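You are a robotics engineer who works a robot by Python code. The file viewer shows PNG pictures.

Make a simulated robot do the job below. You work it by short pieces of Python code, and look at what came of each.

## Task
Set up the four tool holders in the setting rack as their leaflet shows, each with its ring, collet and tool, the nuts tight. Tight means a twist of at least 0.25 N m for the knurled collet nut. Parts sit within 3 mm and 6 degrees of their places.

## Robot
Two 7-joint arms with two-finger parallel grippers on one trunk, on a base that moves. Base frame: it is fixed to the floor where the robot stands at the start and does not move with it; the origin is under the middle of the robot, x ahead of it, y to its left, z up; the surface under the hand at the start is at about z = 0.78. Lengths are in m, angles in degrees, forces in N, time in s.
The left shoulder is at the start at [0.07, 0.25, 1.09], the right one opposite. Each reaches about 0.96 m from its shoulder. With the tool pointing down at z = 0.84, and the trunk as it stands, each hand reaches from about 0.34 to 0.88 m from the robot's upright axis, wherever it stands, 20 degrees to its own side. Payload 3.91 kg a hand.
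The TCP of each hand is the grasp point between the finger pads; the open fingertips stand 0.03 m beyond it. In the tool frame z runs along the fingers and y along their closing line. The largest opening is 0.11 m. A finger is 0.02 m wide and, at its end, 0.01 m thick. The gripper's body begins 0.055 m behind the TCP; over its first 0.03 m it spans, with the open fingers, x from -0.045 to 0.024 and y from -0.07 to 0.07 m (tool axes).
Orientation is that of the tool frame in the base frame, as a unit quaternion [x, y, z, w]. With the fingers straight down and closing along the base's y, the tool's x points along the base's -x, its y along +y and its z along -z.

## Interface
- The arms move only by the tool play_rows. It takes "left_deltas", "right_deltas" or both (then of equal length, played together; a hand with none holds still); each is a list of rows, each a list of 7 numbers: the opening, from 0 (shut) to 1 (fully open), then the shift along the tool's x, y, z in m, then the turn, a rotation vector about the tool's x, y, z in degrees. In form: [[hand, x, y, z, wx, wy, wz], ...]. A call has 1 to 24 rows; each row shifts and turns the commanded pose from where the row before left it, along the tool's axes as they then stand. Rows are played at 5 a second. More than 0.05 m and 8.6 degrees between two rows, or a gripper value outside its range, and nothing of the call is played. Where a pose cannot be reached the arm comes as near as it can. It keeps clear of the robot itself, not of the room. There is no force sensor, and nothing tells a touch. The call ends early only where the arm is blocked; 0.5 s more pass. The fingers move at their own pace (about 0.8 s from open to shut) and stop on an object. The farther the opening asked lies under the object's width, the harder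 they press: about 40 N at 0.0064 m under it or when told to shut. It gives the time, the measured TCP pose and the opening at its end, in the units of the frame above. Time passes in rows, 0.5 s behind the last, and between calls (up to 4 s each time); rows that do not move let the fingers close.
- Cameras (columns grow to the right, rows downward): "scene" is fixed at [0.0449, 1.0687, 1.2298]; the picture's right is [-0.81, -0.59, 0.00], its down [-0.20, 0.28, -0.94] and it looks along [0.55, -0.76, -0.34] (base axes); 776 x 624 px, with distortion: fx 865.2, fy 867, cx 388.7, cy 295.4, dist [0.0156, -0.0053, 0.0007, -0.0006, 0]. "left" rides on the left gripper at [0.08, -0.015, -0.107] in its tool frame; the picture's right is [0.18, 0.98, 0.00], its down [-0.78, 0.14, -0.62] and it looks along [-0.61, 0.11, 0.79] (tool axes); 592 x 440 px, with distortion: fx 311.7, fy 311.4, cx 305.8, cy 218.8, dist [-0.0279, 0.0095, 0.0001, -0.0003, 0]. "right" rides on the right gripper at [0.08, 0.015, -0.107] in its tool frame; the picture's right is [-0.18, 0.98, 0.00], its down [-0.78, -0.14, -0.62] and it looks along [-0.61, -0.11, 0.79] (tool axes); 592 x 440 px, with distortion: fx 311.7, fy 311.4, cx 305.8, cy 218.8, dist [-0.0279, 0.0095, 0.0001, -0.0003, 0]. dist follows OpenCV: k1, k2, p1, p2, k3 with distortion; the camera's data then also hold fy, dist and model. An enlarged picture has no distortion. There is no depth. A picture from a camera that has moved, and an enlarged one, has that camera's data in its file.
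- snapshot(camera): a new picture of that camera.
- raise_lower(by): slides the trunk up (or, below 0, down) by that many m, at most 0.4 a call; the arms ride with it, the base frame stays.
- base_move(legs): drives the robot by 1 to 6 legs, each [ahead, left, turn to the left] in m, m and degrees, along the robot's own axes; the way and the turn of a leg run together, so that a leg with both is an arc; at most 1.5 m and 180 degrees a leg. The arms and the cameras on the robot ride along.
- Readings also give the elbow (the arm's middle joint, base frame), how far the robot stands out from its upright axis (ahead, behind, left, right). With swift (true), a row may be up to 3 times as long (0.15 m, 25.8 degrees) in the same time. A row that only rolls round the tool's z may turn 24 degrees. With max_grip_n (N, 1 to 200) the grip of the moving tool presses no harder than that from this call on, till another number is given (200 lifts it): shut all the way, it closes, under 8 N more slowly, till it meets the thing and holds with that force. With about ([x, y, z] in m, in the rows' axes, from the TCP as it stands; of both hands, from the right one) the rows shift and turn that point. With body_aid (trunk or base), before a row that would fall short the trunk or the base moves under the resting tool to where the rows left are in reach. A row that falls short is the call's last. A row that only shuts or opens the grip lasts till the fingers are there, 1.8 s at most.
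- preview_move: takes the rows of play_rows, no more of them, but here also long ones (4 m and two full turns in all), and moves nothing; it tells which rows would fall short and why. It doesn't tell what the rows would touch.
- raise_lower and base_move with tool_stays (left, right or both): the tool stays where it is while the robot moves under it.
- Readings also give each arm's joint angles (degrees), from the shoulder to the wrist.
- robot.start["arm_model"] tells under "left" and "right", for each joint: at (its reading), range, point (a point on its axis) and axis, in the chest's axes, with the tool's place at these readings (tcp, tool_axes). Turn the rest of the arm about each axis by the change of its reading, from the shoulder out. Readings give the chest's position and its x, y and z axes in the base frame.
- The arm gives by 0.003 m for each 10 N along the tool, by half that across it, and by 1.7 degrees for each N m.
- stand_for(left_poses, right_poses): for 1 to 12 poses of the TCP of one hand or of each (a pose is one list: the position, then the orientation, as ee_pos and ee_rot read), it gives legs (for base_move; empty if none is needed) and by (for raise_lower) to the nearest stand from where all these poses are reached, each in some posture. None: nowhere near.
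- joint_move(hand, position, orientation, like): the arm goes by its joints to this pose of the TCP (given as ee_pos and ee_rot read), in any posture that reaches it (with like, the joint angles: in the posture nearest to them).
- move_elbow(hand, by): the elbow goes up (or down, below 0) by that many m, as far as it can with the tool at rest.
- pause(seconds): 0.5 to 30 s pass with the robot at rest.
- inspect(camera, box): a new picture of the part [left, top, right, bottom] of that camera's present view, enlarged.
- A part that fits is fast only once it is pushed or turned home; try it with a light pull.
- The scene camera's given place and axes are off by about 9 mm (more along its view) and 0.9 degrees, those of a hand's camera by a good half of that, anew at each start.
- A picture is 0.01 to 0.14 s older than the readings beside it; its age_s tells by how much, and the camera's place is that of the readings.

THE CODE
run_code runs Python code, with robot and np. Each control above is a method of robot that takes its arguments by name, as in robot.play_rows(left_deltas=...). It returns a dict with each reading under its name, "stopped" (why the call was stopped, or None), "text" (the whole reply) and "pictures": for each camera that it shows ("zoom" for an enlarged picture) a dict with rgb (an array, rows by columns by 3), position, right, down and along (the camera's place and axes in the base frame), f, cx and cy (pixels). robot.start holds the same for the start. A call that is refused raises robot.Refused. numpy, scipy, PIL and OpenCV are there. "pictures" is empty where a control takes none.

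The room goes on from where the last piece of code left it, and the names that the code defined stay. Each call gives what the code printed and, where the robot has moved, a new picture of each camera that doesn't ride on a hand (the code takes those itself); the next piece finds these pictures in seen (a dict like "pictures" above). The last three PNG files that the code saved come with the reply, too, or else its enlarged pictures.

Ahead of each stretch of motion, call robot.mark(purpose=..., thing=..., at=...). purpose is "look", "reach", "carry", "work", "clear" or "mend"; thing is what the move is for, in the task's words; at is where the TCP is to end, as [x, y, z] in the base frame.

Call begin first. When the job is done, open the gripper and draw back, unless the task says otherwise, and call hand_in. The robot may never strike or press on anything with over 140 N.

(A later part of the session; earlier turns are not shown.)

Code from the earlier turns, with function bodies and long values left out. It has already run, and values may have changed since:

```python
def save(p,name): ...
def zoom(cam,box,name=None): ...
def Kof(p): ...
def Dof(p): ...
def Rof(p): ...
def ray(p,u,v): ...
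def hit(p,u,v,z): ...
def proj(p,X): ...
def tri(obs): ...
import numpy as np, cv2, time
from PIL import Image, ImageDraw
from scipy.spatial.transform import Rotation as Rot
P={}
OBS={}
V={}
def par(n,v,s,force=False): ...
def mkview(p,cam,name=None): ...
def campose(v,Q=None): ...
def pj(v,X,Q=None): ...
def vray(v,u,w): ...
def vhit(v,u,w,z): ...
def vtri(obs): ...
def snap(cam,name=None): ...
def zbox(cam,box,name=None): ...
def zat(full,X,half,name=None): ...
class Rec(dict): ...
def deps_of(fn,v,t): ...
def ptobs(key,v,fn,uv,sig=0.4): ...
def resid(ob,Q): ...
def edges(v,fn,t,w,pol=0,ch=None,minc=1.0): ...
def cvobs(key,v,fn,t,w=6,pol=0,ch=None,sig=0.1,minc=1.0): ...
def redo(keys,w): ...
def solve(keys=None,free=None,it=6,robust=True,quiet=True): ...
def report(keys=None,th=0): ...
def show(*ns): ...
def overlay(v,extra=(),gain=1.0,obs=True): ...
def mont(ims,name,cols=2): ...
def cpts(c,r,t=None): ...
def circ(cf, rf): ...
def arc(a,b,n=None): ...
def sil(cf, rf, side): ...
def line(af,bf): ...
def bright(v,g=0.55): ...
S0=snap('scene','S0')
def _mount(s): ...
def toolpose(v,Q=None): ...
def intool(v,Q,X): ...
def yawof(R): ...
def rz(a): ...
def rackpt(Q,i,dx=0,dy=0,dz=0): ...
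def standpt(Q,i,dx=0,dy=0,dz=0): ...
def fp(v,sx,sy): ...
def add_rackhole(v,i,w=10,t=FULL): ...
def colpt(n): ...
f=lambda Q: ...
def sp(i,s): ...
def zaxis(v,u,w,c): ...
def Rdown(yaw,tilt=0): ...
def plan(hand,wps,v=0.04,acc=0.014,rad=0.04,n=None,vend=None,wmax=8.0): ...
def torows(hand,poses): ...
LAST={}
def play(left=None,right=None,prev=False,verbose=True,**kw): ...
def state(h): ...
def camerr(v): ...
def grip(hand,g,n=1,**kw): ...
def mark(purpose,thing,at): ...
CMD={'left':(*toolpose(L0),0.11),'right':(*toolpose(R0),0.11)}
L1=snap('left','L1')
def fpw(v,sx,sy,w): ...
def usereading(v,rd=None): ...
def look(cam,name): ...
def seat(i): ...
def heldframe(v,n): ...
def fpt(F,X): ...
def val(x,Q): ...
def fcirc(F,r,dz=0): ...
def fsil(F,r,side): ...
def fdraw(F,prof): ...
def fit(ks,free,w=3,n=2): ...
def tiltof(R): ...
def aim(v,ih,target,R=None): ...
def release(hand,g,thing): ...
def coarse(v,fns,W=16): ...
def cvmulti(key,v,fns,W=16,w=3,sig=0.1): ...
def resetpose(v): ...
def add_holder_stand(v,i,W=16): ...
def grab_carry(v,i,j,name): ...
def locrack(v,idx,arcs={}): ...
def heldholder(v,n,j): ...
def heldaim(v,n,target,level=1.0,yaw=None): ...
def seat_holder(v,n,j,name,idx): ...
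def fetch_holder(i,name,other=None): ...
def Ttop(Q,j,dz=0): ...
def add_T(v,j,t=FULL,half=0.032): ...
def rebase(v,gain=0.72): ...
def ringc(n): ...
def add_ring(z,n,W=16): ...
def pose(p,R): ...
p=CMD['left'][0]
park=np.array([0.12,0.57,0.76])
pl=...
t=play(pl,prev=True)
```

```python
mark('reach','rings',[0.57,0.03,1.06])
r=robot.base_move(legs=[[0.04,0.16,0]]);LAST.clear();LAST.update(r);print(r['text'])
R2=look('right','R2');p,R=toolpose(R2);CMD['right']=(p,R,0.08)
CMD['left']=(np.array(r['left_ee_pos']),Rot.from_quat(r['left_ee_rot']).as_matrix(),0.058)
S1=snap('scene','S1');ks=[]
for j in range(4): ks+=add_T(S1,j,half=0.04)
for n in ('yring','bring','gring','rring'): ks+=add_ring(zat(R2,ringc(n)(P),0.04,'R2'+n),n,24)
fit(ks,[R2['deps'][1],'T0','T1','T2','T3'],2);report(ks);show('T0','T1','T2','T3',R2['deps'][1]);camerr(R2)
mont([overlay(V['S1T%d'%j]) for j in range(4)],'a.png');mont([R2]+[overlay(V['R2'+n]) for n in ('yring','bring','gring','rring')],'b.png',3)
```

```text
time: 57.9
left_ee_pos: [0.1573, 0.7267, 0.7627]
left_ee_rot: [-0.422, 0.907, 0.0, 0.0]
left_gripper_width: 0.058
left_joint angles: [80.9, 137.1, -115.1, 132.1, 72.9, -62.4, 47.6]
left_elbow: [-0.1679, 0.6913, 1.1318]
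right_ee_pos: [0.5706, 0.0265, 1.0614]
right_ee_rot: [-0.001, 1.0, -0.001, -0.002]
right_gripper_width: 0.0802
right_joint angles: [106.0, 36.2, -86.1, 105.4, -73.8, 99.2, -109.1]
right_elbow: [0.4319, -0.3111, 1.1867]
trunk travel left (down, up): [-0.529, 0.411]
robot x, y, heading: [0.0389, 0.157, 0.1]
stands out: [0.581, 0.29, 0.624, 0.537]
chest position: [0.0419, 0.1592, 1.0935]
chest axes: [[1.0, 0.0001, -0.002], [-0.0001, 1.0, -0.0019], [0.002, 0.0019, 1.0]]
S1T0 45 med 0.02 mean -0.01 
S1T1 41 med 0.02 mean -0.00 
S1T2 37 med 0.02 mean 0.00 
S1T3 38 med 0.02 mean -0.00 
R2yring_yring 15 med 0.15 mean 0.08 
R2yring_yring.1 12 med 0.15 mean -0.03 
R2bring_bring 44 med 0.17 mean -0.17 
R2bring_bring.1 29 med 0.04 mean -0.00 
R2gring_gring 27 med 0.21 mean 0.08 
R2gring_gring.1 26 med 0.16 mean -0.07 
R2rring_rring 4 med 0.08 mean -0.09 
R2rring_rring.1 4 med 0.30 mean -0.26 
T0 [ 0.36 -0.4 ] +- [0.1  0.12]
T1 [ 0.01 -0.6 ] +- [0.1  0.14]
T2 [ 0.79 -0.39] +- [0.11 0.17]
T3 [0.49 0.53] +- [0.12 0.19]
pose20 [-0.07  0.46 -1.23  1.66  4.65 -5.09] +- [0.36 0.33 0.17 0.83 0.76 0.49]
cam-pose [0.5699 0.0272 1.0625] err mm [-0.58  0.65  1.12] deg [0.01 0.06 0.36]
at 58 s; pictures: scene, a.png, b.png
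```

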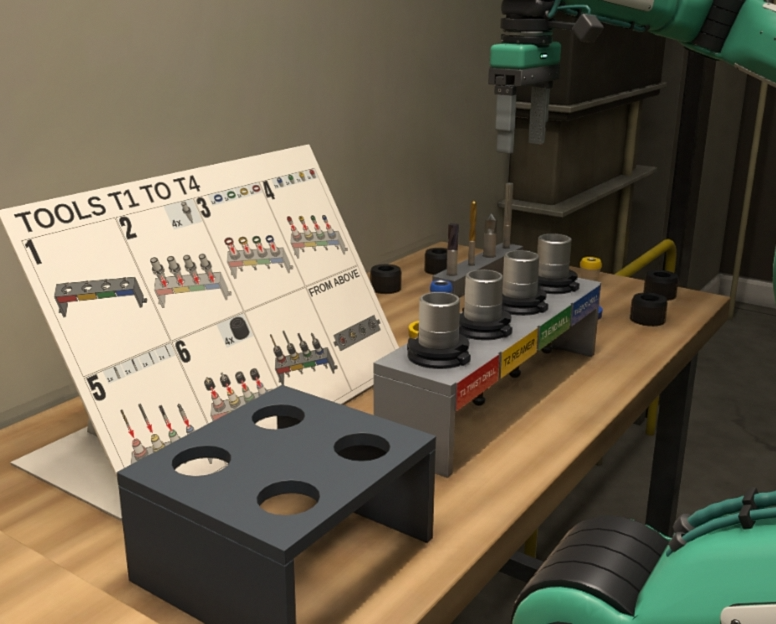

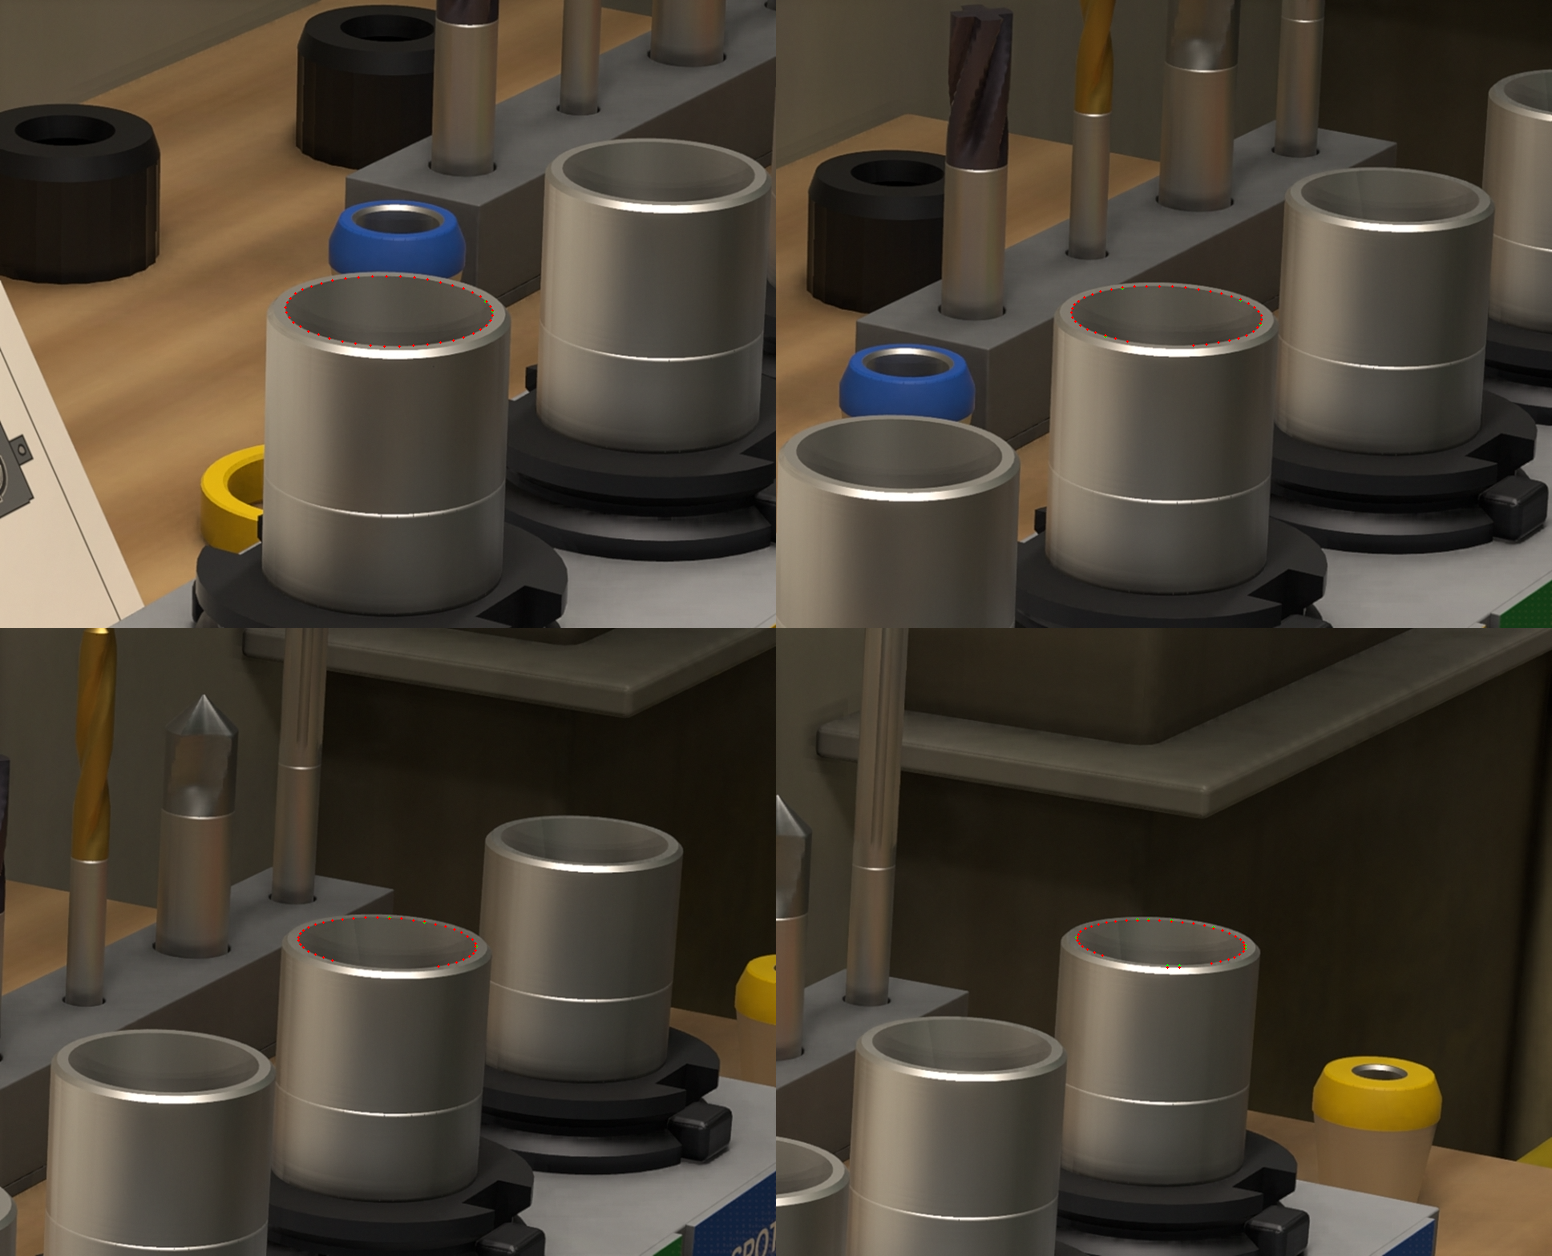

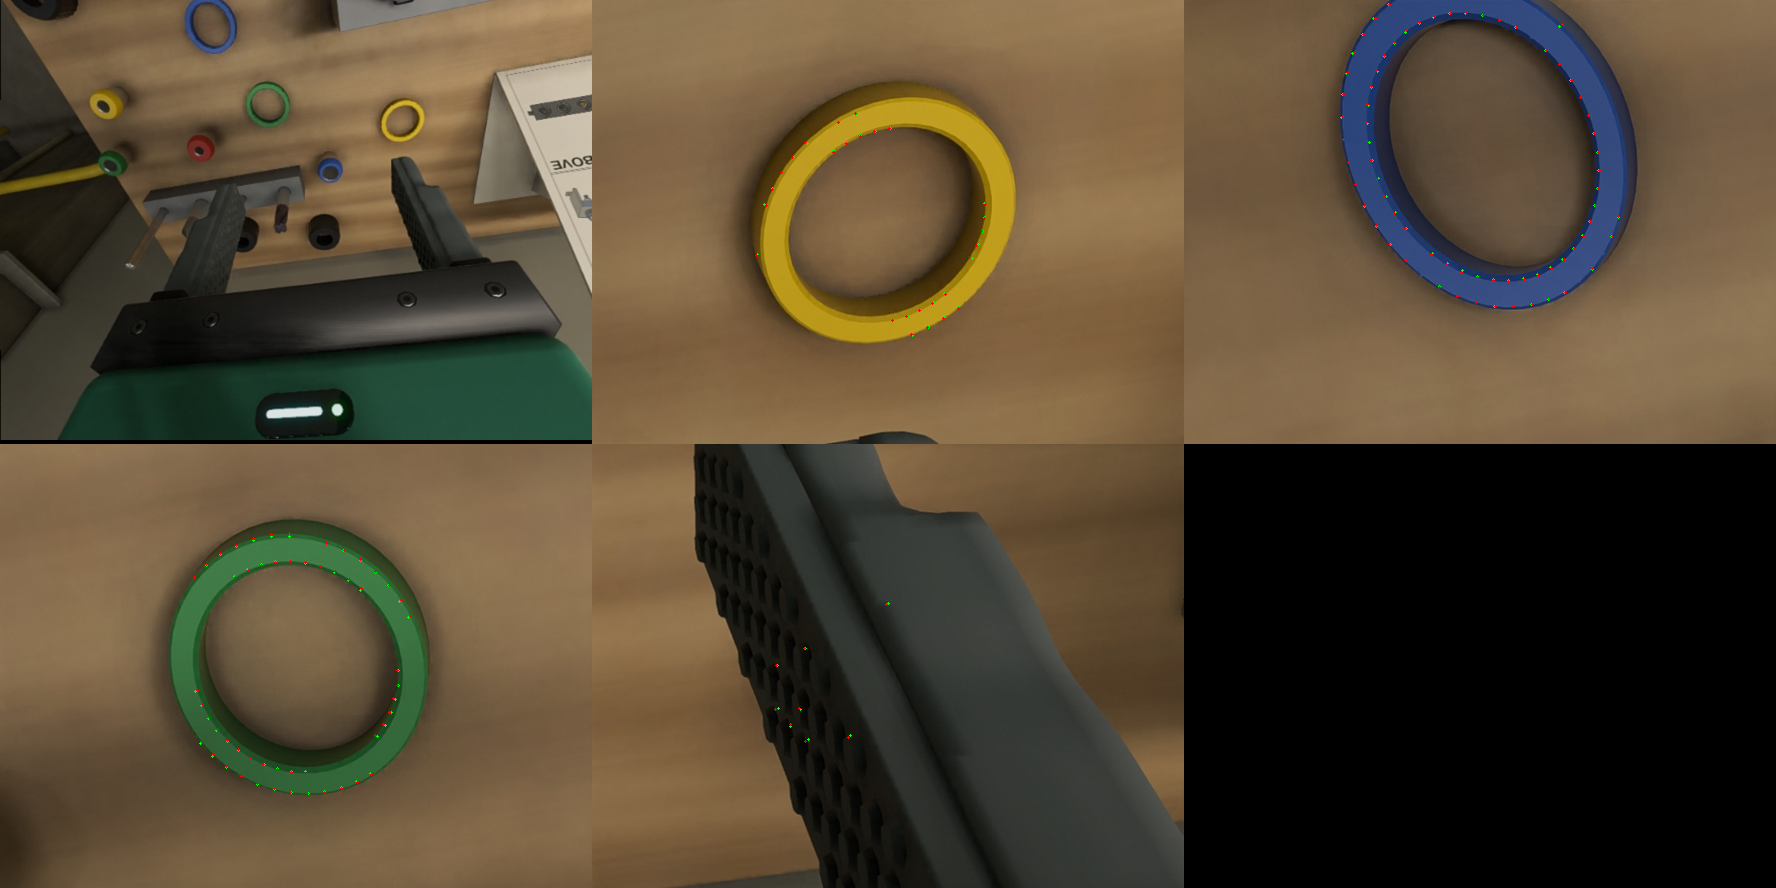

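```python
lib6=r'''
HAND={}
def handboxes(w): return [((-0.0115,w/2-0.001,-0.06),(0.0115,w/2+0.012,0.031)),((-0.0115,-w/2-0.012,-0.06),(0.0115,-w/2+0.001,0.031)),
   ((-0.0115,w/2,-0.06),(0.0115,w/2+0.016,0.012)),((-0.0115,-w/2-0.016,-0.06),(0.0115,-w/2,0.012)),((-0.046,-0.072,-0.13),(0.025,0.072,-0.054))]
def visible(v,X):
    ok=np.ones(len(X),bool);o=campose(v)[0]
    if 'right' not in HAND: return ok
    hv,w=HAND['right'];p,R=toolpose(hv);a=R.T@(o-p);D=(X-o)@R+1e-12
    for lo,hi in handboxes(w):
        t0=(np.array(lo)-a)/D;t1=(np.array(hi)-a)/D;tn=np.minimum(t0,t1).max(1);tf=np.maximum(t0,t1).min(1)
        ok&=~((tn<tf)&(tn<0.995)&(tf>0))
    return ok
_cvmulti0=cvmulti if '_cvmulti0' not in globals() else _cvmulti0
def cvmulti(key,v,fns,W=16,w=3,sig=0.1):
    o=campose(v)[0];f2=[];H,Wd=v['rgb'].shape[:2]
    for fn,t,pol,ch in fns:
        t=np.array(t,float);X=fn(P,o,t);q=pj(v,X);m=visible(v,X)&(q[:,0]>0)&(q[:,0]<Wd)&(q[:,1]>0)&(q[:,1]<H)
        if m.sum()>=5: f2.append((fn,t[m],pol,ch))
    return _cvmulti0(key,v,f2,W,w,sig) if f2 else []
def look(cam,name):
    v=snap(cam,name);usereading(v);resetpose(v);HAND[cam]=(v,LAST[cam+'_gripper_width']);return v
def drop(pre):
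    for k in [k for k in OBS if k.startswith(pre)]: del OBS[k]
def chk(ks): print(' | '.join('%s %d %.2f'%(k,len(OBS[k]['uv']),np.median(np.abs(resid(OBS[k],P)*OBS[k]['sig']/OBS[k]['v']['sc'])) if len(OBS[k]['uv']) else -1) for k in ks))
'''
exec(lib6);open('lib6.py','w').write(lib6)
HAND['right']=(R2,0.0802);drop('R2');resetpose(R2);ks=[]
for n in ('yring','bring','gring'): ks+=add_ring(V['R2'+n],n,24)
fit(ks,[R2['deps'][1]],2);chk(ks);camerr(R2);show(R2['deps'][1])
for n in ('ycol','gcol','rcol','bcol'): zat(R2,colpt(n)(P),0.03,'R2'+n)
zat(S0,intool(R2,P,[0,0,0.015]),0.04,'S2f')
w=0.0802
mont([overlay(V['R2'+n],[cpts(colpt(n)(P),0.006)]) for n in ('ycol','gcol','rcol','bcol')],'a.png')
mont([overlay(V['S2f'],[np.array([fpw(R2,sx,sy,w)(P) for sx in (1,-1) for sy in (1,-1)])],2)],'b.png')
```

```text
R2yring_yring 37 0.05 | R2yring_yring.1 29 0.10 | R2bring_bring 45 0.11 | R2bring_bring.1 31 0.14 | R2gring_gring 45 0.07 | R2gring_gring.1 40 0.10
cam-pose [0.5703 0.0265 1.0614] err mm [-0.24 -0.01 -0.04] deg [0.01 0.03 0.05]
pose20 [-0.21  0.03 -0.04  1.15  1.28 -0.71] +- [0.36 0.36 0.19 0.94 0.8  0.52]
at 58 s; pictures: a.png, b.png
```

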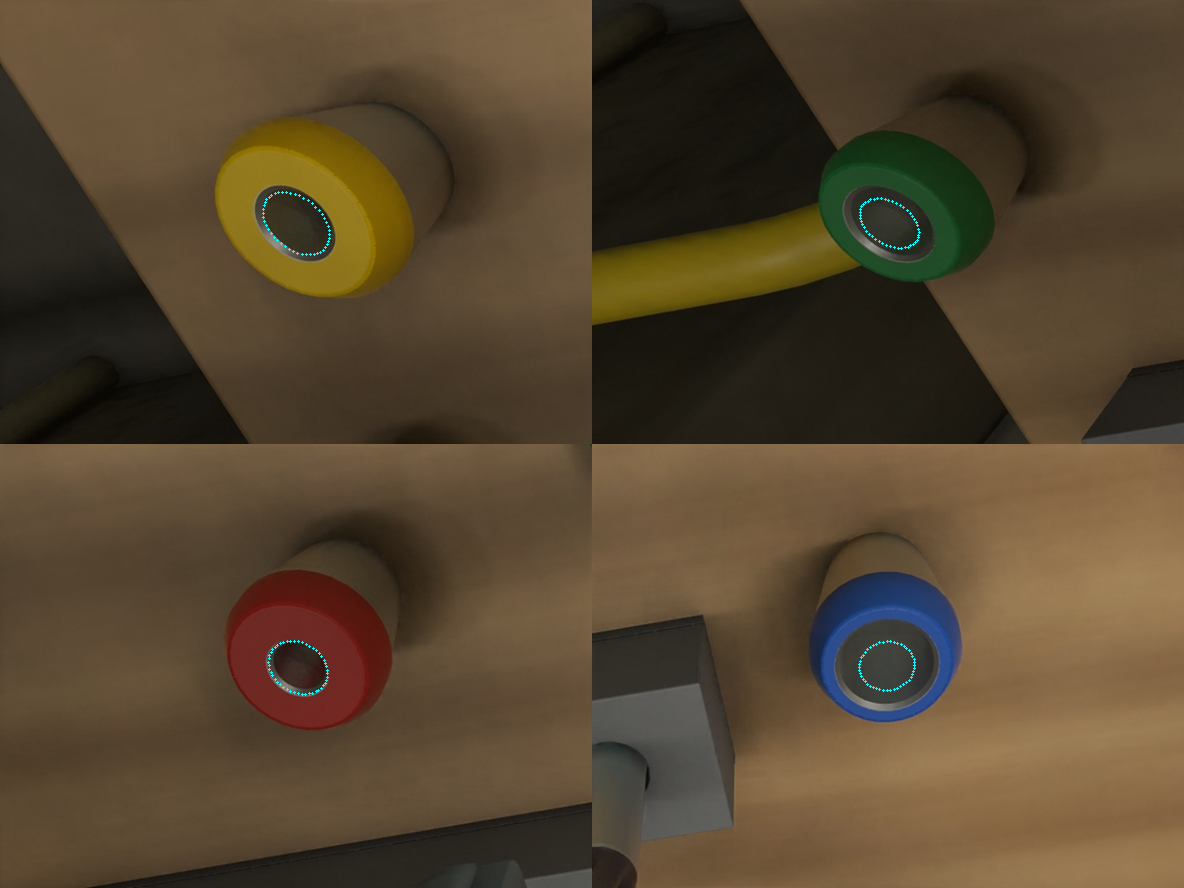

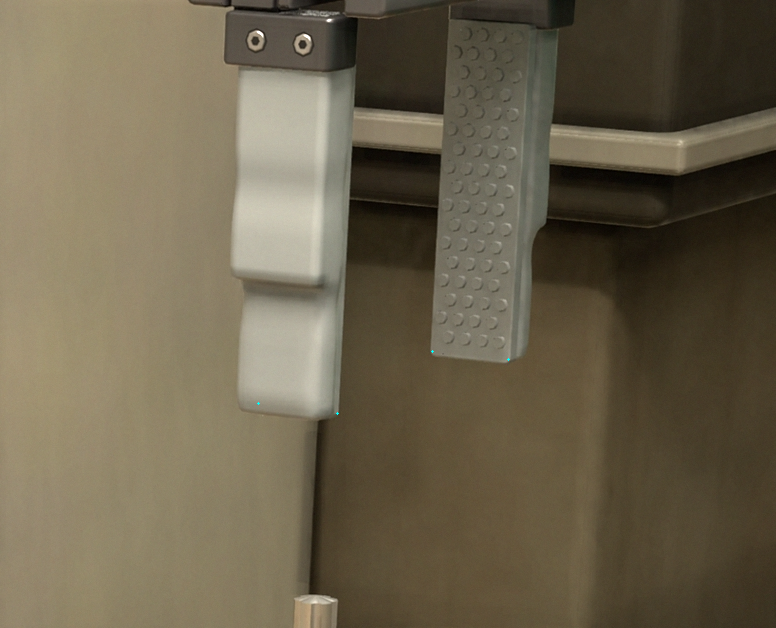

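```python
par('bore_y',0.0072,0.002);par('bore_g',0.0092,0.002);par('bore_r',0.0062,0.002);par('bore_b',0.0112,0.002)
CCH={'y':[.5,.5,-1],'g':[-.7,1,-.3],'r':[1,-.5,-.5],'b':[-.7,-.3,1]}
def add_col(z,n,W=12): return cvmulti(z['name']+'_'+n,z,[(circ(colpt(n),lambda Q:Q['bore_'+n[0]][0]),arc(0,348,30),1,CCH[n[0]])],W)
ks=[]
for n in ('ycol','gcol','rcol','bcol'):
    for s in ('R0','R1','R2'): ks+=_cvmulti0(s+n+'_e',V[s+n],[(circ(colpt(n),lambda Q:Q['bore_'+n[0]][0]),arc(0,348,30),1,CCH[n[0]])],6)
for k,sx,sy,uv in [('a',-1,-1,(431,354)),('b',1,-1,(510,361)),('c',1,1,(338,414))]: ptobs('fS2'+k,V['S2f'],fpw(R2,sx,sy,0.0802),uv,0.4)
solve(it=3);redo(ks,2);solve(it=3);chk(ks);show('bore_y','bore_g','bore_r','bore_b','colz','ringz','c_right','T0','T1','T2','T3');camerr(R2)
TZ=0.7797
rebase(R2,1.0)
def ringgrasp(n): return np.r_[P[n],TZ+0.0297+0.0025]
def atring(n,name):
    v=look('right',name);z=zat(v,ringc(n)(P),0.042,name+n);ks=add_ring(z,n,24);fit(ks,[v['deps'][1]]);chk(ks);camerr(v);mont([overlay(z),v],'a.png');return v
g=ringgrasp('gring')
pl=plan('right',[(g+[0,0,0.10],Rdown(0),0.076),(g+[0,0,0.005],None,0.074)],vend=(0.02,0.015),rad=0.05)
t=play(right=pl,prev=True);assert 'every row' in t
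mark('reach','green ring',g);play(right=pl);R3=atring('gring','R3')
```

```text
R0ycol_e 0 -1.00 | R1ycol_e 0 -1.00 | R2ycol_e 0 -1.00 | R0gcol_e 8 0.25 | R1gcol_e 7 0.21 | R2gcol_e 7 0.06 | R0rcol_e 3 0.33 | R1rcol_e 0 -1.00 | R2rcol_e 0 -1.00 | R0bcol_e 22 0.15 | R1bcol_e 16 0.03 | R2bcol_e 5 0.07
bore_y [7.2] +- [2.]
bore_g [9.2] +- [2.]
bore_r [6.2] +- [2.]
bore_b [11.12] +- [0.05]
colz [819.23] +- [0.4]
ringz [790.9] +- [0.6]
c_right [ -2.6   -4.58  -9.    -8.75 -11.    -5.55] +- [0.24 0.31 0.39 1.45 1.18 1.05]
T0 [ 0.32 -0.29] +- [0.13 0.16]
T1 [-0.07 -0.42] +- [0.13 0.18]
T2 [ 0.66 -0.32] +- [0.13 0.17]
T3 [0.31 0.69] +- [0.17 0.27]
cam-pose [0.57   0.0276 1.0612] err mm [-0.53  1.04 -0.24] deg [-0.12 -0.01 -0.03]
preview 10 rows: every row is in reach
right t 60.4 cmd [ 0.597  -0.0335  0.8169] err mm [-0.5 -0.8  4.9] deg [-0.11 -0.46  0.11] w 0.0736 q [86.8, 43.3, -97.8, 106.2, -95.6, 80.8, -116.6]
R3gring_gring 7 0.36 | R3gring_gring.1 2 0.12
cam-pose [ 0.5926 -0.0375  0.8193] err mm [-4.36 -4.01  2.38] deg [-0.29 -0.08 -0.03]
at 60 s; pictures: scene, a.png
```

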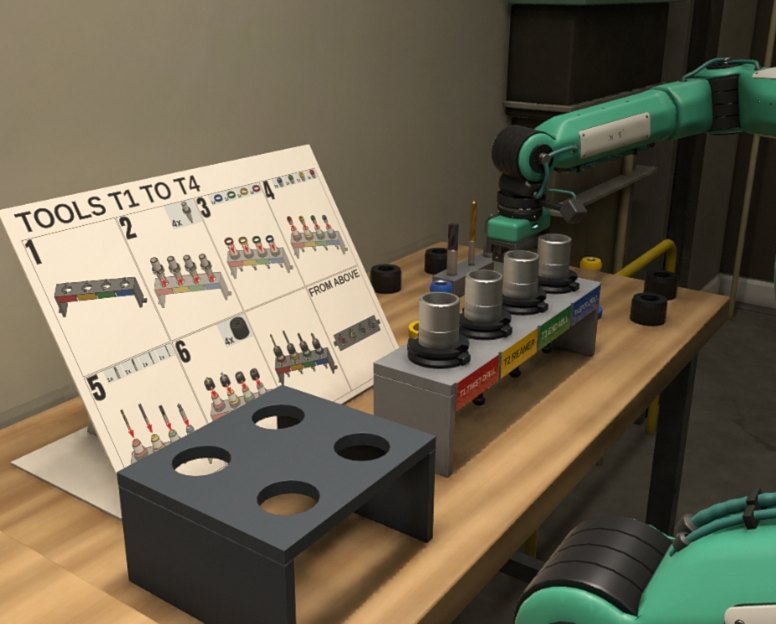

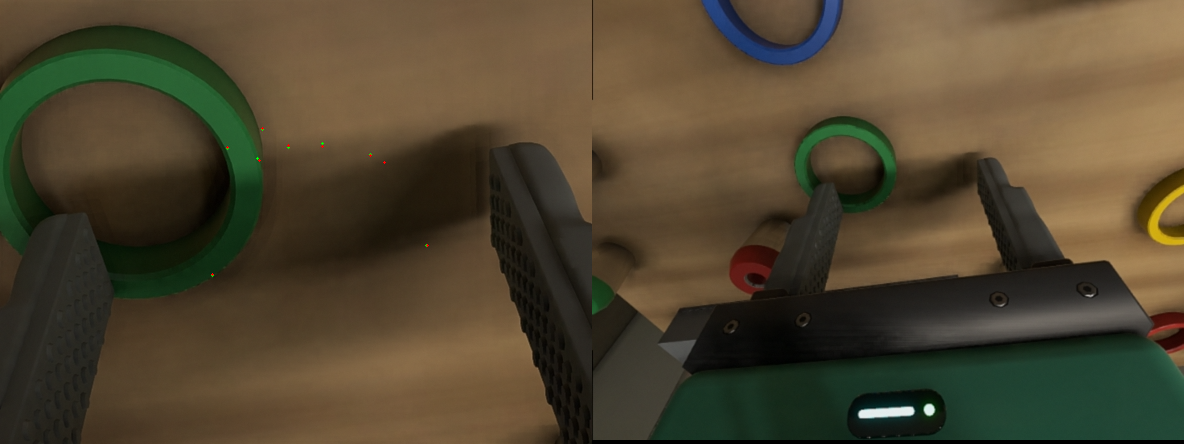

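```python
drop('R3');resetpose(R3)
ex=[cpts(ringc(n)(P),0.026) for n in ('yring','bring','gring','rring')]+[cpts(colpt(n)(P),0.012) for n in ('rcol','gcol')]
im=overlay(R3,ex);Image.fromarray(cv2.resize(im,None,fx=2,fy=2)).save('a.png')
print(LAST['text']);print([(x[0].round(4),round(x[2],4)) for x in pl])
R3b=snap('right');print(R3['age_s'],R3b['age_s'],R3b['position'],R3['position'])
z=zbox('right',[170,100,330,220]);save(z,'b.png')
```

```text
time: 60.4
left_ee_pos: [0.1584, 0.7247, 0.7626]
left_ee_rot: [-0.422, 0.907, 0.0, 0.001]
left_gripper_width: 0.058
left_joint angles: [80.8, 137.3, -114.7, 132.3, 73.1, -62.7, 47.5]
left_elbow: [-0.1686, 0.6891, 1.1285]
right_ee_pos: [0.5965, -0.0343, 0.8218]
right_ee_rot: [-0.001, 1.0, -0.001, 0.004]
right_gripper_width: 0.0736
right_joint angles: [86.8, 43.3, -97.8, 106.2, -95.6, 80.8, -116.6]
right_elbow: [0.4143, -0.3519, 1.0717]
right joints allow a turn about the tool's z of: [290.0, -50.0]
trunk travel left (down, up): [-0.529, 0.411]
robot x, y, heading: [0.0388, 0.1568, 0.1]
stands out: [0.608, 0.291, 0.623, 0.583]
chest position: [0.0407, 0.1592, 1.0917]
chest axes: [[1.0, 0.0001, -0.0009], [-0.0001, 1.0, -0.0015], [0.0009, 0.0015, 1.0]]
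[(array([0.5717, 0.0236, 1.0515]), 0.0797), (array([0.5756, 0.0148, 1.0299]), 0.0792), (array([0.5813, 0.0018, 0.9983]), 0.0783), (array([ 0.5873, -0.0117,  0.9653]), 0.0774), (array([ 0.5927, -0.0239,  0.9316]), 0.0765), (array([ 0.596 , -0.0313,  0.8964]), 0.0757), (array([ 0.597 , -0.0335,  0.8632]), 0.075), (array([ 0.597 , -0.0335,  0.8409]), 0.0745), (array([ 0.597 , -0.0335,  0.8269]), 0.0742), (array([ 0.597 , -0.0335,  0.8169]), 0.074)]
0.118 0.118 [ 0.5159 -0.0199  0.9284] [ 0.5159 -0.0199  0.9284]
at 60 s; pictures: a.png, b.png
```

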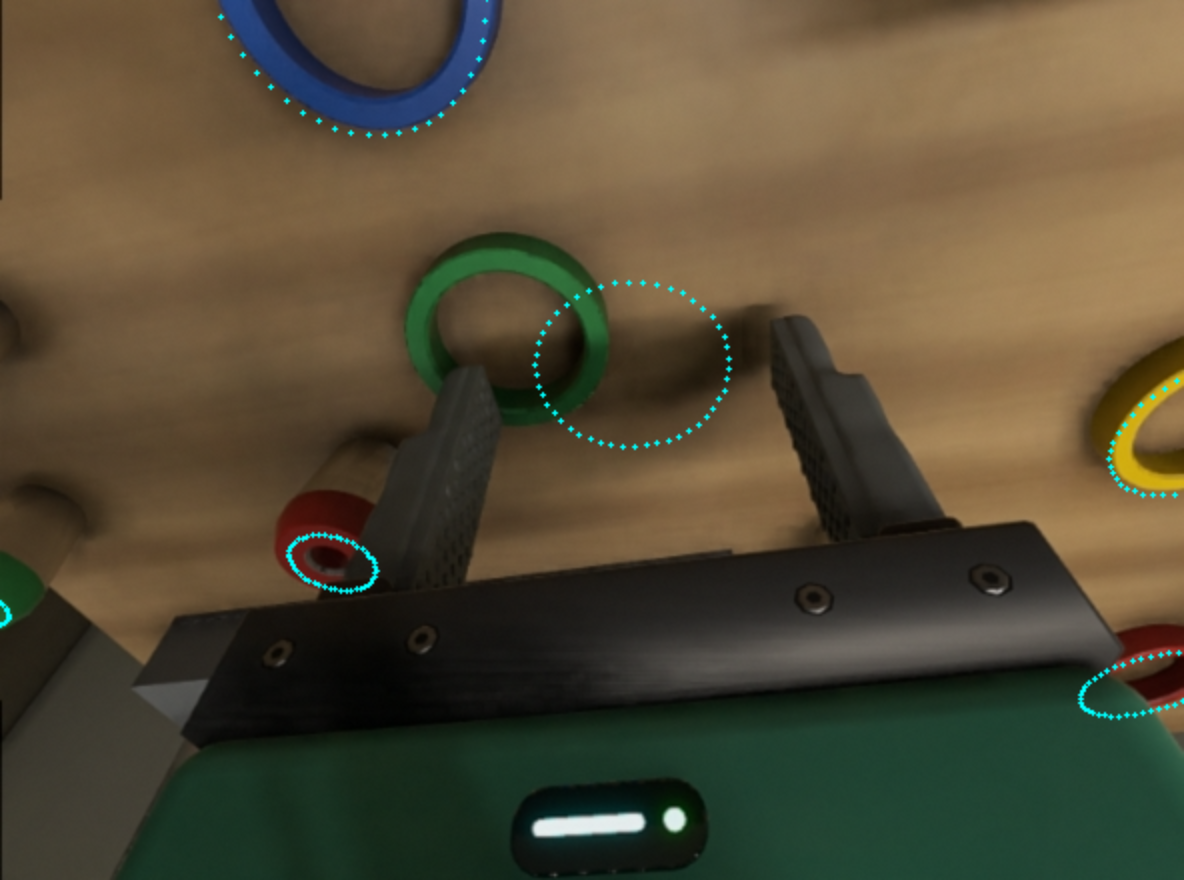

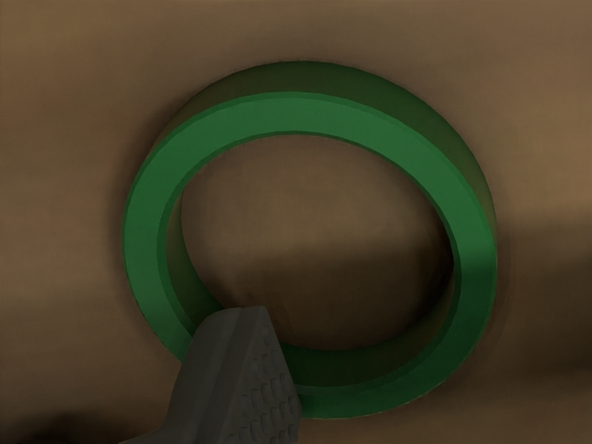

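```python
for k in [k for k in OBS if k.endswith('col_e')]: del OBS[k]
solve(it=3)
def add_col(z,n,W=12,f=None):
    return (f or cvmulti)(z['name']+'_e',z,[(circ(colpt(n),lambda Q,n=n:Q['bore_'+n[0]][0]),arc(0,348,30),1,CCH[n[0]])],W)
P['bore_b'][0]=0.0108;P['bore_y'][0]=0.007;P['bore_g'][0]=0.009;P['bore_r'][0]=0.006
ks=[]
for n in ('ycol','gcol','rcol','bcol'):
    for s in ('R0','R1','R2'): ks+=add_col(V[s+n],n,6,_cvmulti0)
solve(it=3);redo(ks,2);solve(it=3);chk(ks);show('bore_y','bore_g','bore_r','bore_b','colz','ringz','c_right','gring');camerr(R2)
resetpose(R3)
z=mkview(z,'right','R3g');X=vhit(z,308,257,P['ringz'][0]);print(X);par('gring2',X[:2],0.02)
ks=add_ring(z,'gring2',20)+add_ring(zat(R3,ringc('bring')(P),0.04,'R3b'),'bring',24)+add_ring(zat(R3,ringc('yring')(P),0.04,'R3y'),'yring',24)
fit(ks,[R3['deps'][1],'gring2']);chk(ks);camerr(R3);show('gring2')
mont([overlay(V[k]) for k in ('R3g','R3b','R3y')],'a.png')
```

```text
R0ycol_e 30 0.02 | R1ycol_e 30 0.02 | R2ycol_e 30 0.01 | R0gcol_e 30 0.01 | R1gcol_e 30 0.01 | R2gcol_e 30 0.01 | R0rcol_e 30 0.02 | R1rcol_e 30 0.01 | R2rcol_e 30 0.01 | R0bcol_e 30 0.02 | R1bcol_e 30 0.02 | R2bcol_e 30 0.03
bore_y [7.38] +- [0.03]
bore_g [9.38] +- [0.04]
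bore_r [6.37] +- [0.03]
bore_b [11.34] +- [0.04]
colz [820.13] +- [0.39]
ringz [791.98] +- [0.55]
c_right [-3.75 -3.84 -8.27 -3.95 -4.88 -3.11] +- [0.24 0.29 0.38 1.39 1.15 1.02]
gring [596.15 -32.08] +- [0.39 0.3 ]
cam-pose [0.5702 0.0263 1.0612] err mm [-26.75  59.8  244.26] deg [-0.13  0.22  0.11]
[ 0.5807 -0.0636  0.792 ]
R3g_gring2 35 0.18 | R3g_gring2.1 33 0.25 | R3b_bring 14 0.10 | R3b_bring.1 19 0.22 | R3y_yring 15 0.23 | R3y_yring.1 13 0.03
cam-pose [ 0.597  -0.0346  0.8224] err mm [ 0.07 -1.16  5.49] deg [ 0.07 -0.43  0.15]
gring2 [584.25 -64.3 ] +- [0.06 0.05]
at 60 s; pictures: a.png
```

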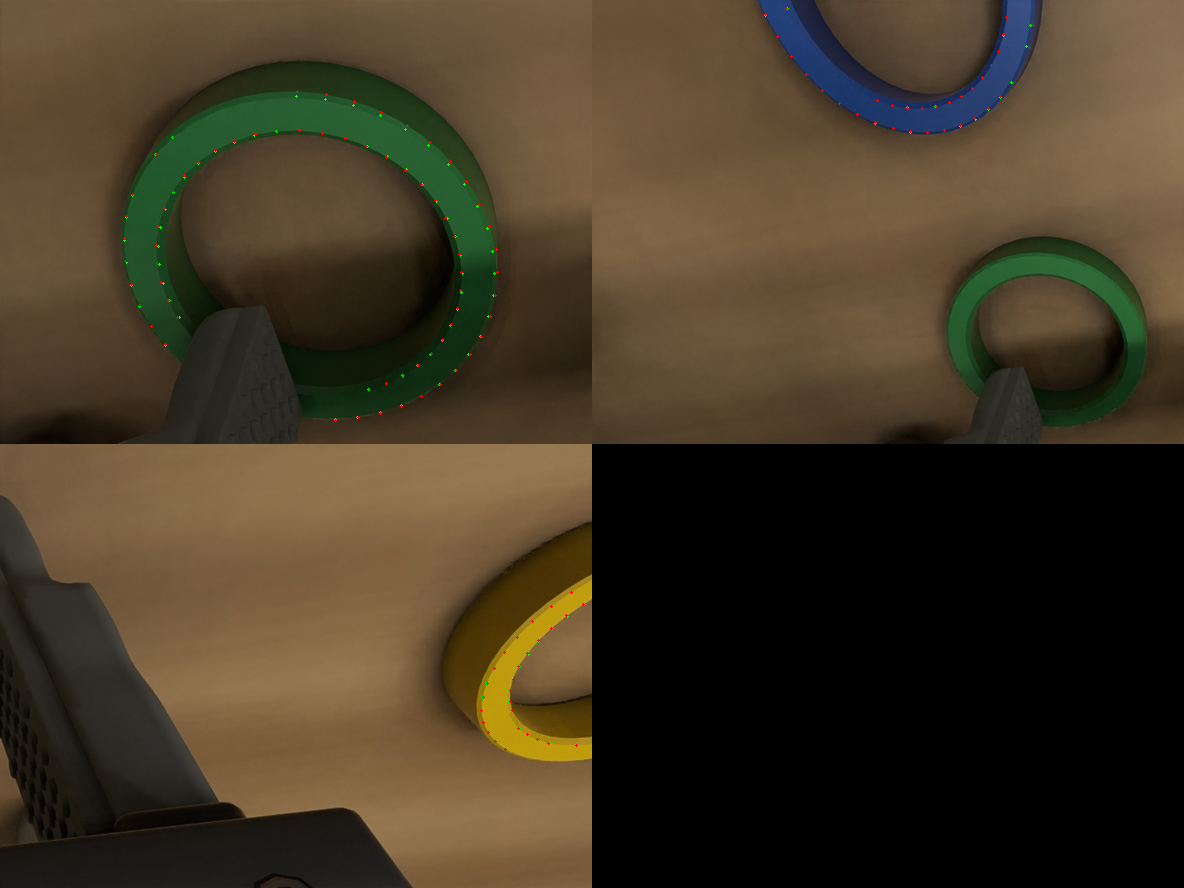

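```python
p=CMD['right'][0];g=ringgrasp('gring2')
mark('mend','green ring',g)
play(right=plan('right',[(p+[0,0,0.026],),(g+[0,0,0.028],Rdown(0),0.074),(g+[0,0,0.02],)],v=0.02,acc=0.01,rad=0.012))
R4=atring('gring2','R4')
ks=[k for k in OBS if k.startswith('R4')]+add_ring(zat(R4,ringc('bring')(P),0.04,'R4b'),'bring',24);fit(ks,[R4['deps'][1],'gring2']);chk(ks);camerr(R4);show('gring2')
```

```text
right t 62.5 cmd [ 0.5842 -0.0643  0.8319] err mm [ 1.5  0.3 -0.4] deg [0.46 0.   0.11] w 0.0741 q [87.2, 48.1, -97.0, 109.2, -94.7, 81.6, -118.6]
R4gring2_gring2 6 0.04 | R4gring2_gring2.1 0 -1.00
cam-pose [ 0.5837 -0.0662  0.8319] err mm [-0.52 -1.95 -0.04] deg [ 0.29  0.14 -0.01]
R4gring2_gring2 7 0.08 | R4gring2_gring2.1 0 -1.00 | R4b_bring 24 0.18 | R4b_bring.1 24 0.13
cam-pose [ 0.5852 -0.0648  0.8322] err mm [ 0.91 -0.5   0.26] deg [0.37 0.03 0.08]
gring2 [586.11 -62.85] +- [0.09 0.14]
at 63 s; pictures: scene, a.png
```

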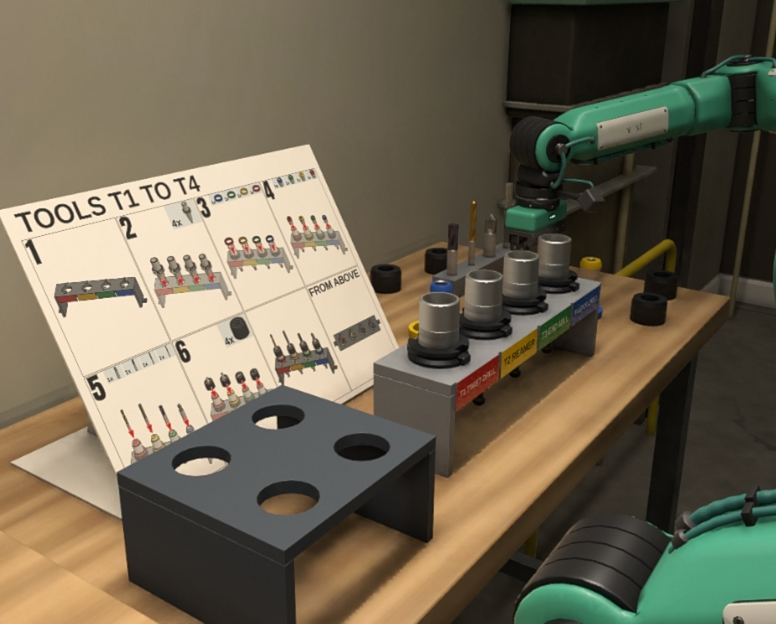

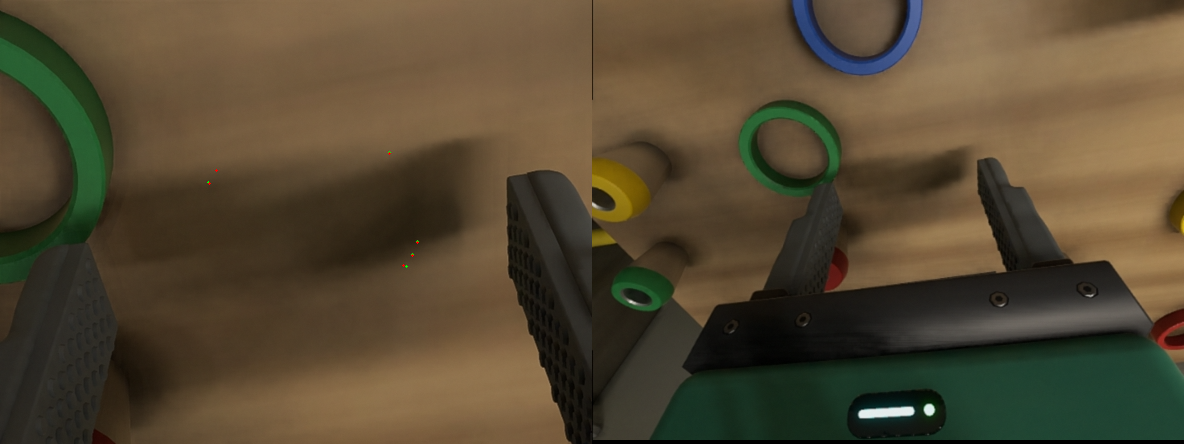

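```python
drop('R4gring2');resetpose(R4);fit([k for k in OBS if k.startswith('R4')],[R4['deps'][1]])
w=snap('right');z=zbox('right',[120,85,280,205],'R4g')
X=vhit(R4,197,153,P['ringz'][0]);print(X);par('gring3',X[:2],0.02)
ks=[k for k in OBS if k.startswith('R4')]+add_ring(z,'gring3',30)
ks+=add_col(zat(R4,colpt('gcol')(P),0.03,'R4gcol'),'gcol',20)
fit(ks,[R4['deps'][1],'gring3']);chk(ks);camerr(R4);show('gring3')
ex=[cpts(ringc(n)(P),0.026) for n in ('yring','bring','gring','gring2','rring')]+[cpts(colpt(n)(P),0.012) for n in ('rcol','gcol','ycol')]
im=overlay(mkview(w,'right'),ex);Image.fromarray(cv2.resize(im,None,fx=2,fy=2)).save('a.png')
mont([overlay(z),V['R4gcol']],'b.png')
```

```text
[ 0.5597 -0.1234  0.792 ]
R4b_bring 24 0.17 | R4b_bring.1 24 0.16 | R4g_gring3 42 0.08 | R4g_gring3.1 29 0.15 | R4gcol_e 30 0.03
cam-pose [ 0.5852 -0.0648  0.832 ] err mm [ 0.94 -0.48  0.15] deg [0.37 0.04 0.11]
gring3 [ 561.66 -123.95] +- [0.05 0.05]
at 63 s; pictures: a.png, b.png
```

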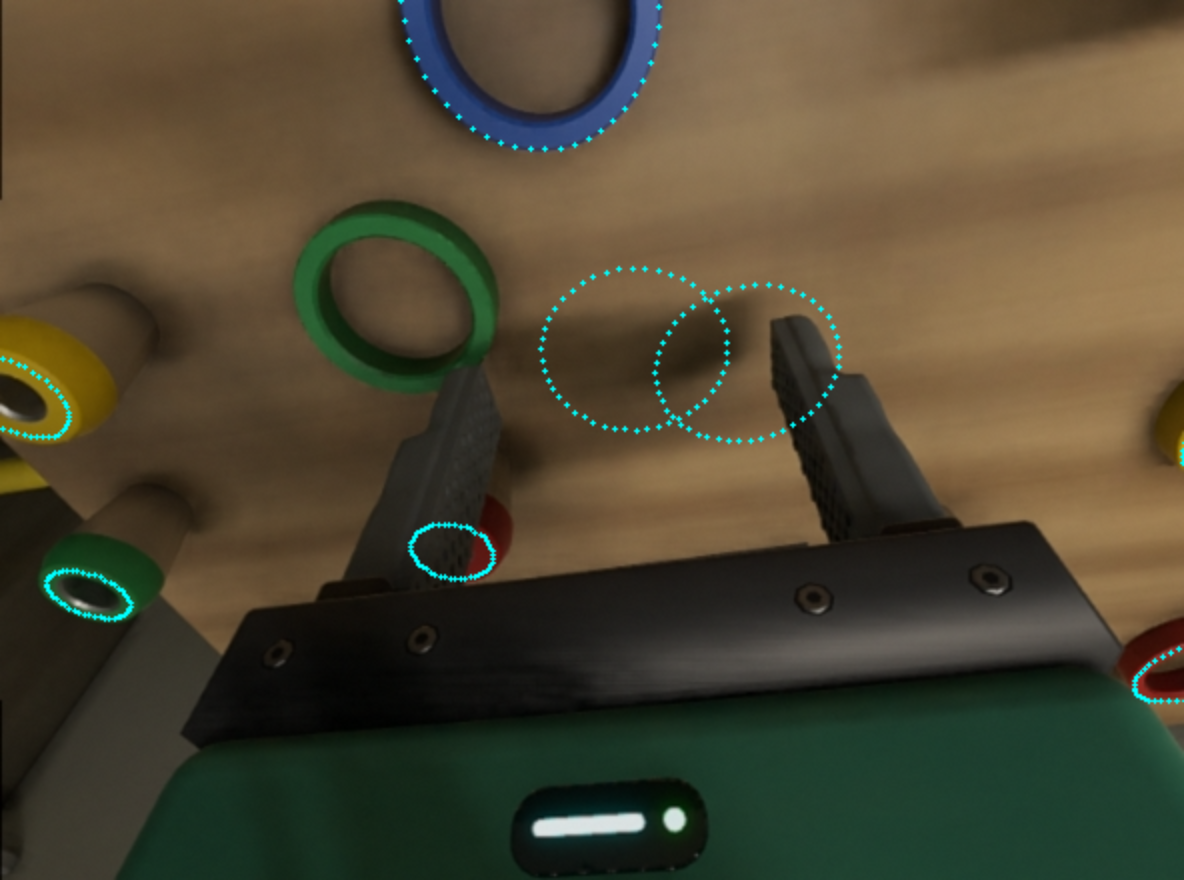

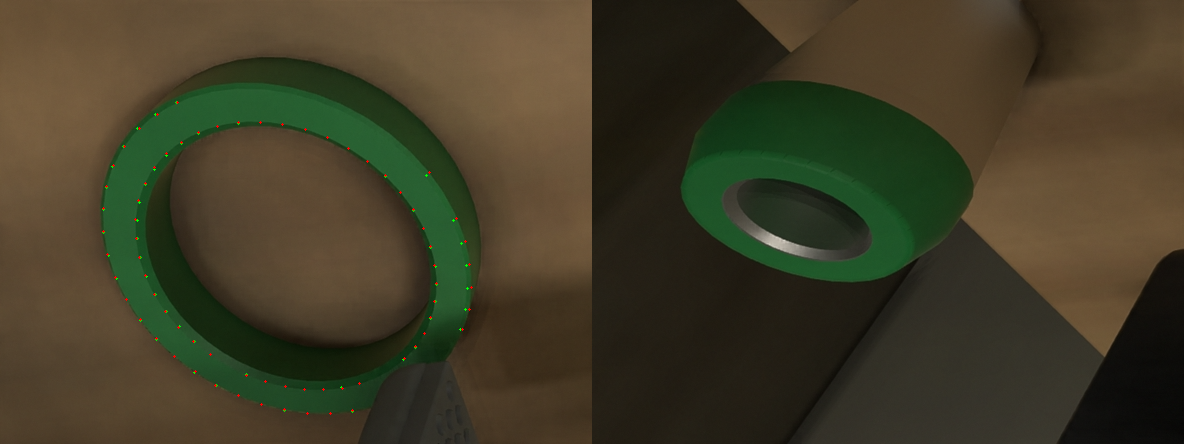

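```python
rebase(R4);g=ringgrasp('gring3')
mark('reach','green ring',g)
play(right=plan('right',[(g+[0,0,0.02],Rdown(0),0.07)],v=0.025,acc=0.01))
def atring(n,name,others=()):
    v=look('right',name);ks=[]
    for m in others: ks+=add_col(zat(v,colpt(m)(P),0.03,name+m),m,20)
    z=zat(v,ringc(n)(P),0.042,name+n);ks+=add_ring(z,n,24);fit(ks,[v['deps'][1]]);chk(ks);camerr(v);mont([overlay(z),v],'a.png')
    v['ok']=sum(len(OBS[k]['uv']) for k in ks if n in k)>45;print('ok',v['ok']);return v
R5=atring('gring3','R5',['rcol'])
```

```text
right t 63.9 cmd [ 0.5617 -0.124   0.8319] err mm [-0.2 -0.  -1.8] deg [ 0.46 -0.    0.11] w 0.0708 q [88.4, 57.5, -99.1, 113.6, -94.8, 80.5, -123.5]
R5gring3_gring3 31 0.30 | R5gring3_gring3.1 33 0.52
cam-pose [ 0.5617 -0.1252  0.83  ] err mm [ 0.01 -1.28 -1.87] deg [0.42 0.04 0.04]
ok True
at 64 s; pictures: scene, a.png
```

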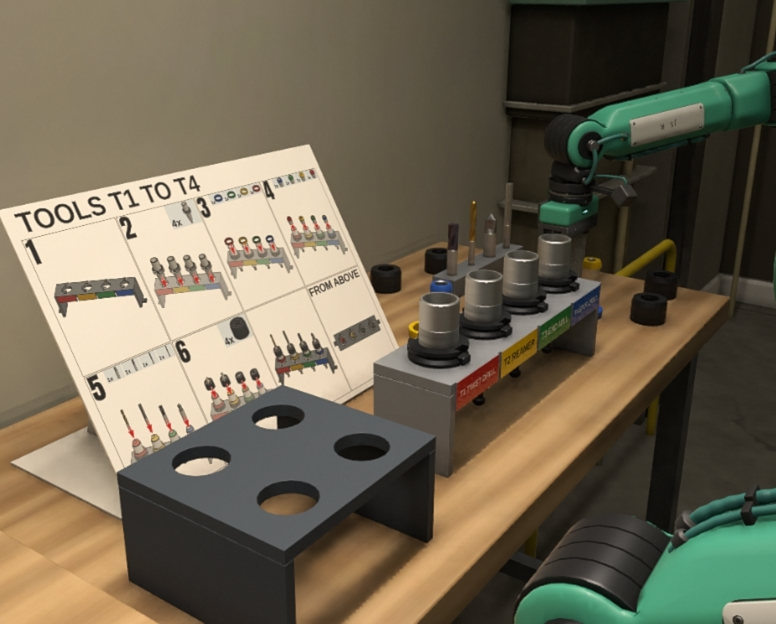

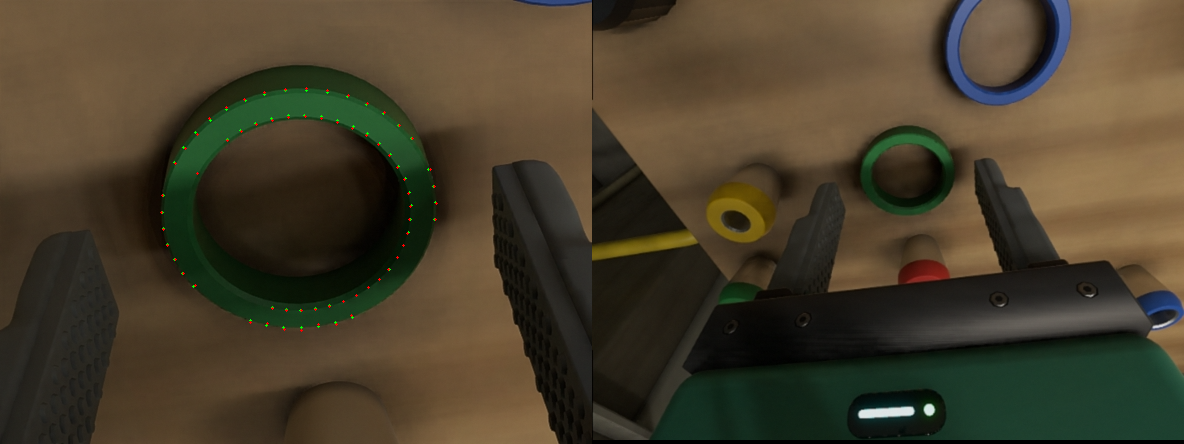

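```python
def grab_ring(v,n,thing,R=None,c=None):
    rebase(v);g=ringgrasp(n) if c is None else c;R=Rdown(0) if R is None else R
    mark('reach',thing,g)
    r=play(right=[(g+[0,0,0.013],R,0.068),(g+[0,0,0.006],R,0.066),(g+[0,0,0.001],R,0.063),(g,R,0.06),(g,R,0.0)])
    print('width',r['right_gripper_width']);assert 0.049<r['right_gripper_width']<0.056
    return g
def carry_to(thing,j,wps,**kw):
    pl=plan('right',wps,**kw);t=play(right=pl,prev=True);assert 'every row' in t
    mark('carry',thing,wps[-1][0]);play(right=pl)
g=grab_ring(R5,'gring3','green ring')
s=Ttop(P,2,0.0322+0.009)
carry_to('green ring',2,[(g+[0,0,0.12],),([0.50,0.0,1.02],),(s+[0,0,0.035],),(s,)],rad=[0.06,0.08,0.03],vend=(0.012,0.012))
R6=look('right','R6');camerr(R6)
p,R=toolpose(R6)
zat(R6,p+[0,0,-0.028],0.04,'R6ring');zat(S0,p+[0,0,-0.035],0.03,'S6ring')
mont([R6,bright(V['R6ring'],.7),V['S6ring']],'a.png')
```

```text
right t 65.8 cmd [ 0.5617 -0.124   0.8119] err mm [0.4 0.6 0.1] deg [-0.34  0.    0.  ] w 0.0501 q [86.7, 56.5, -99.8, 112.9, -96.8, 79.4, -122.8]
width 0.0501
preview 15 rows: every row is in reach
right t 69.6 cmd [0.4751 0.1967 0.9831] err mm [0.  2.  0.7] deg [-0.34  0.11  0.  ] w 0.0501 q [102.6, 14.2, -90.2, 110.5, -77.5, 88.7, -83.9]
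cam-pose [0.4748 0.1985 0.9831] err mm [-0.33  1.84 -0.02] deg [-0.38  0.13 -0.02]
at 70 s; pictures: scene, a.png
```

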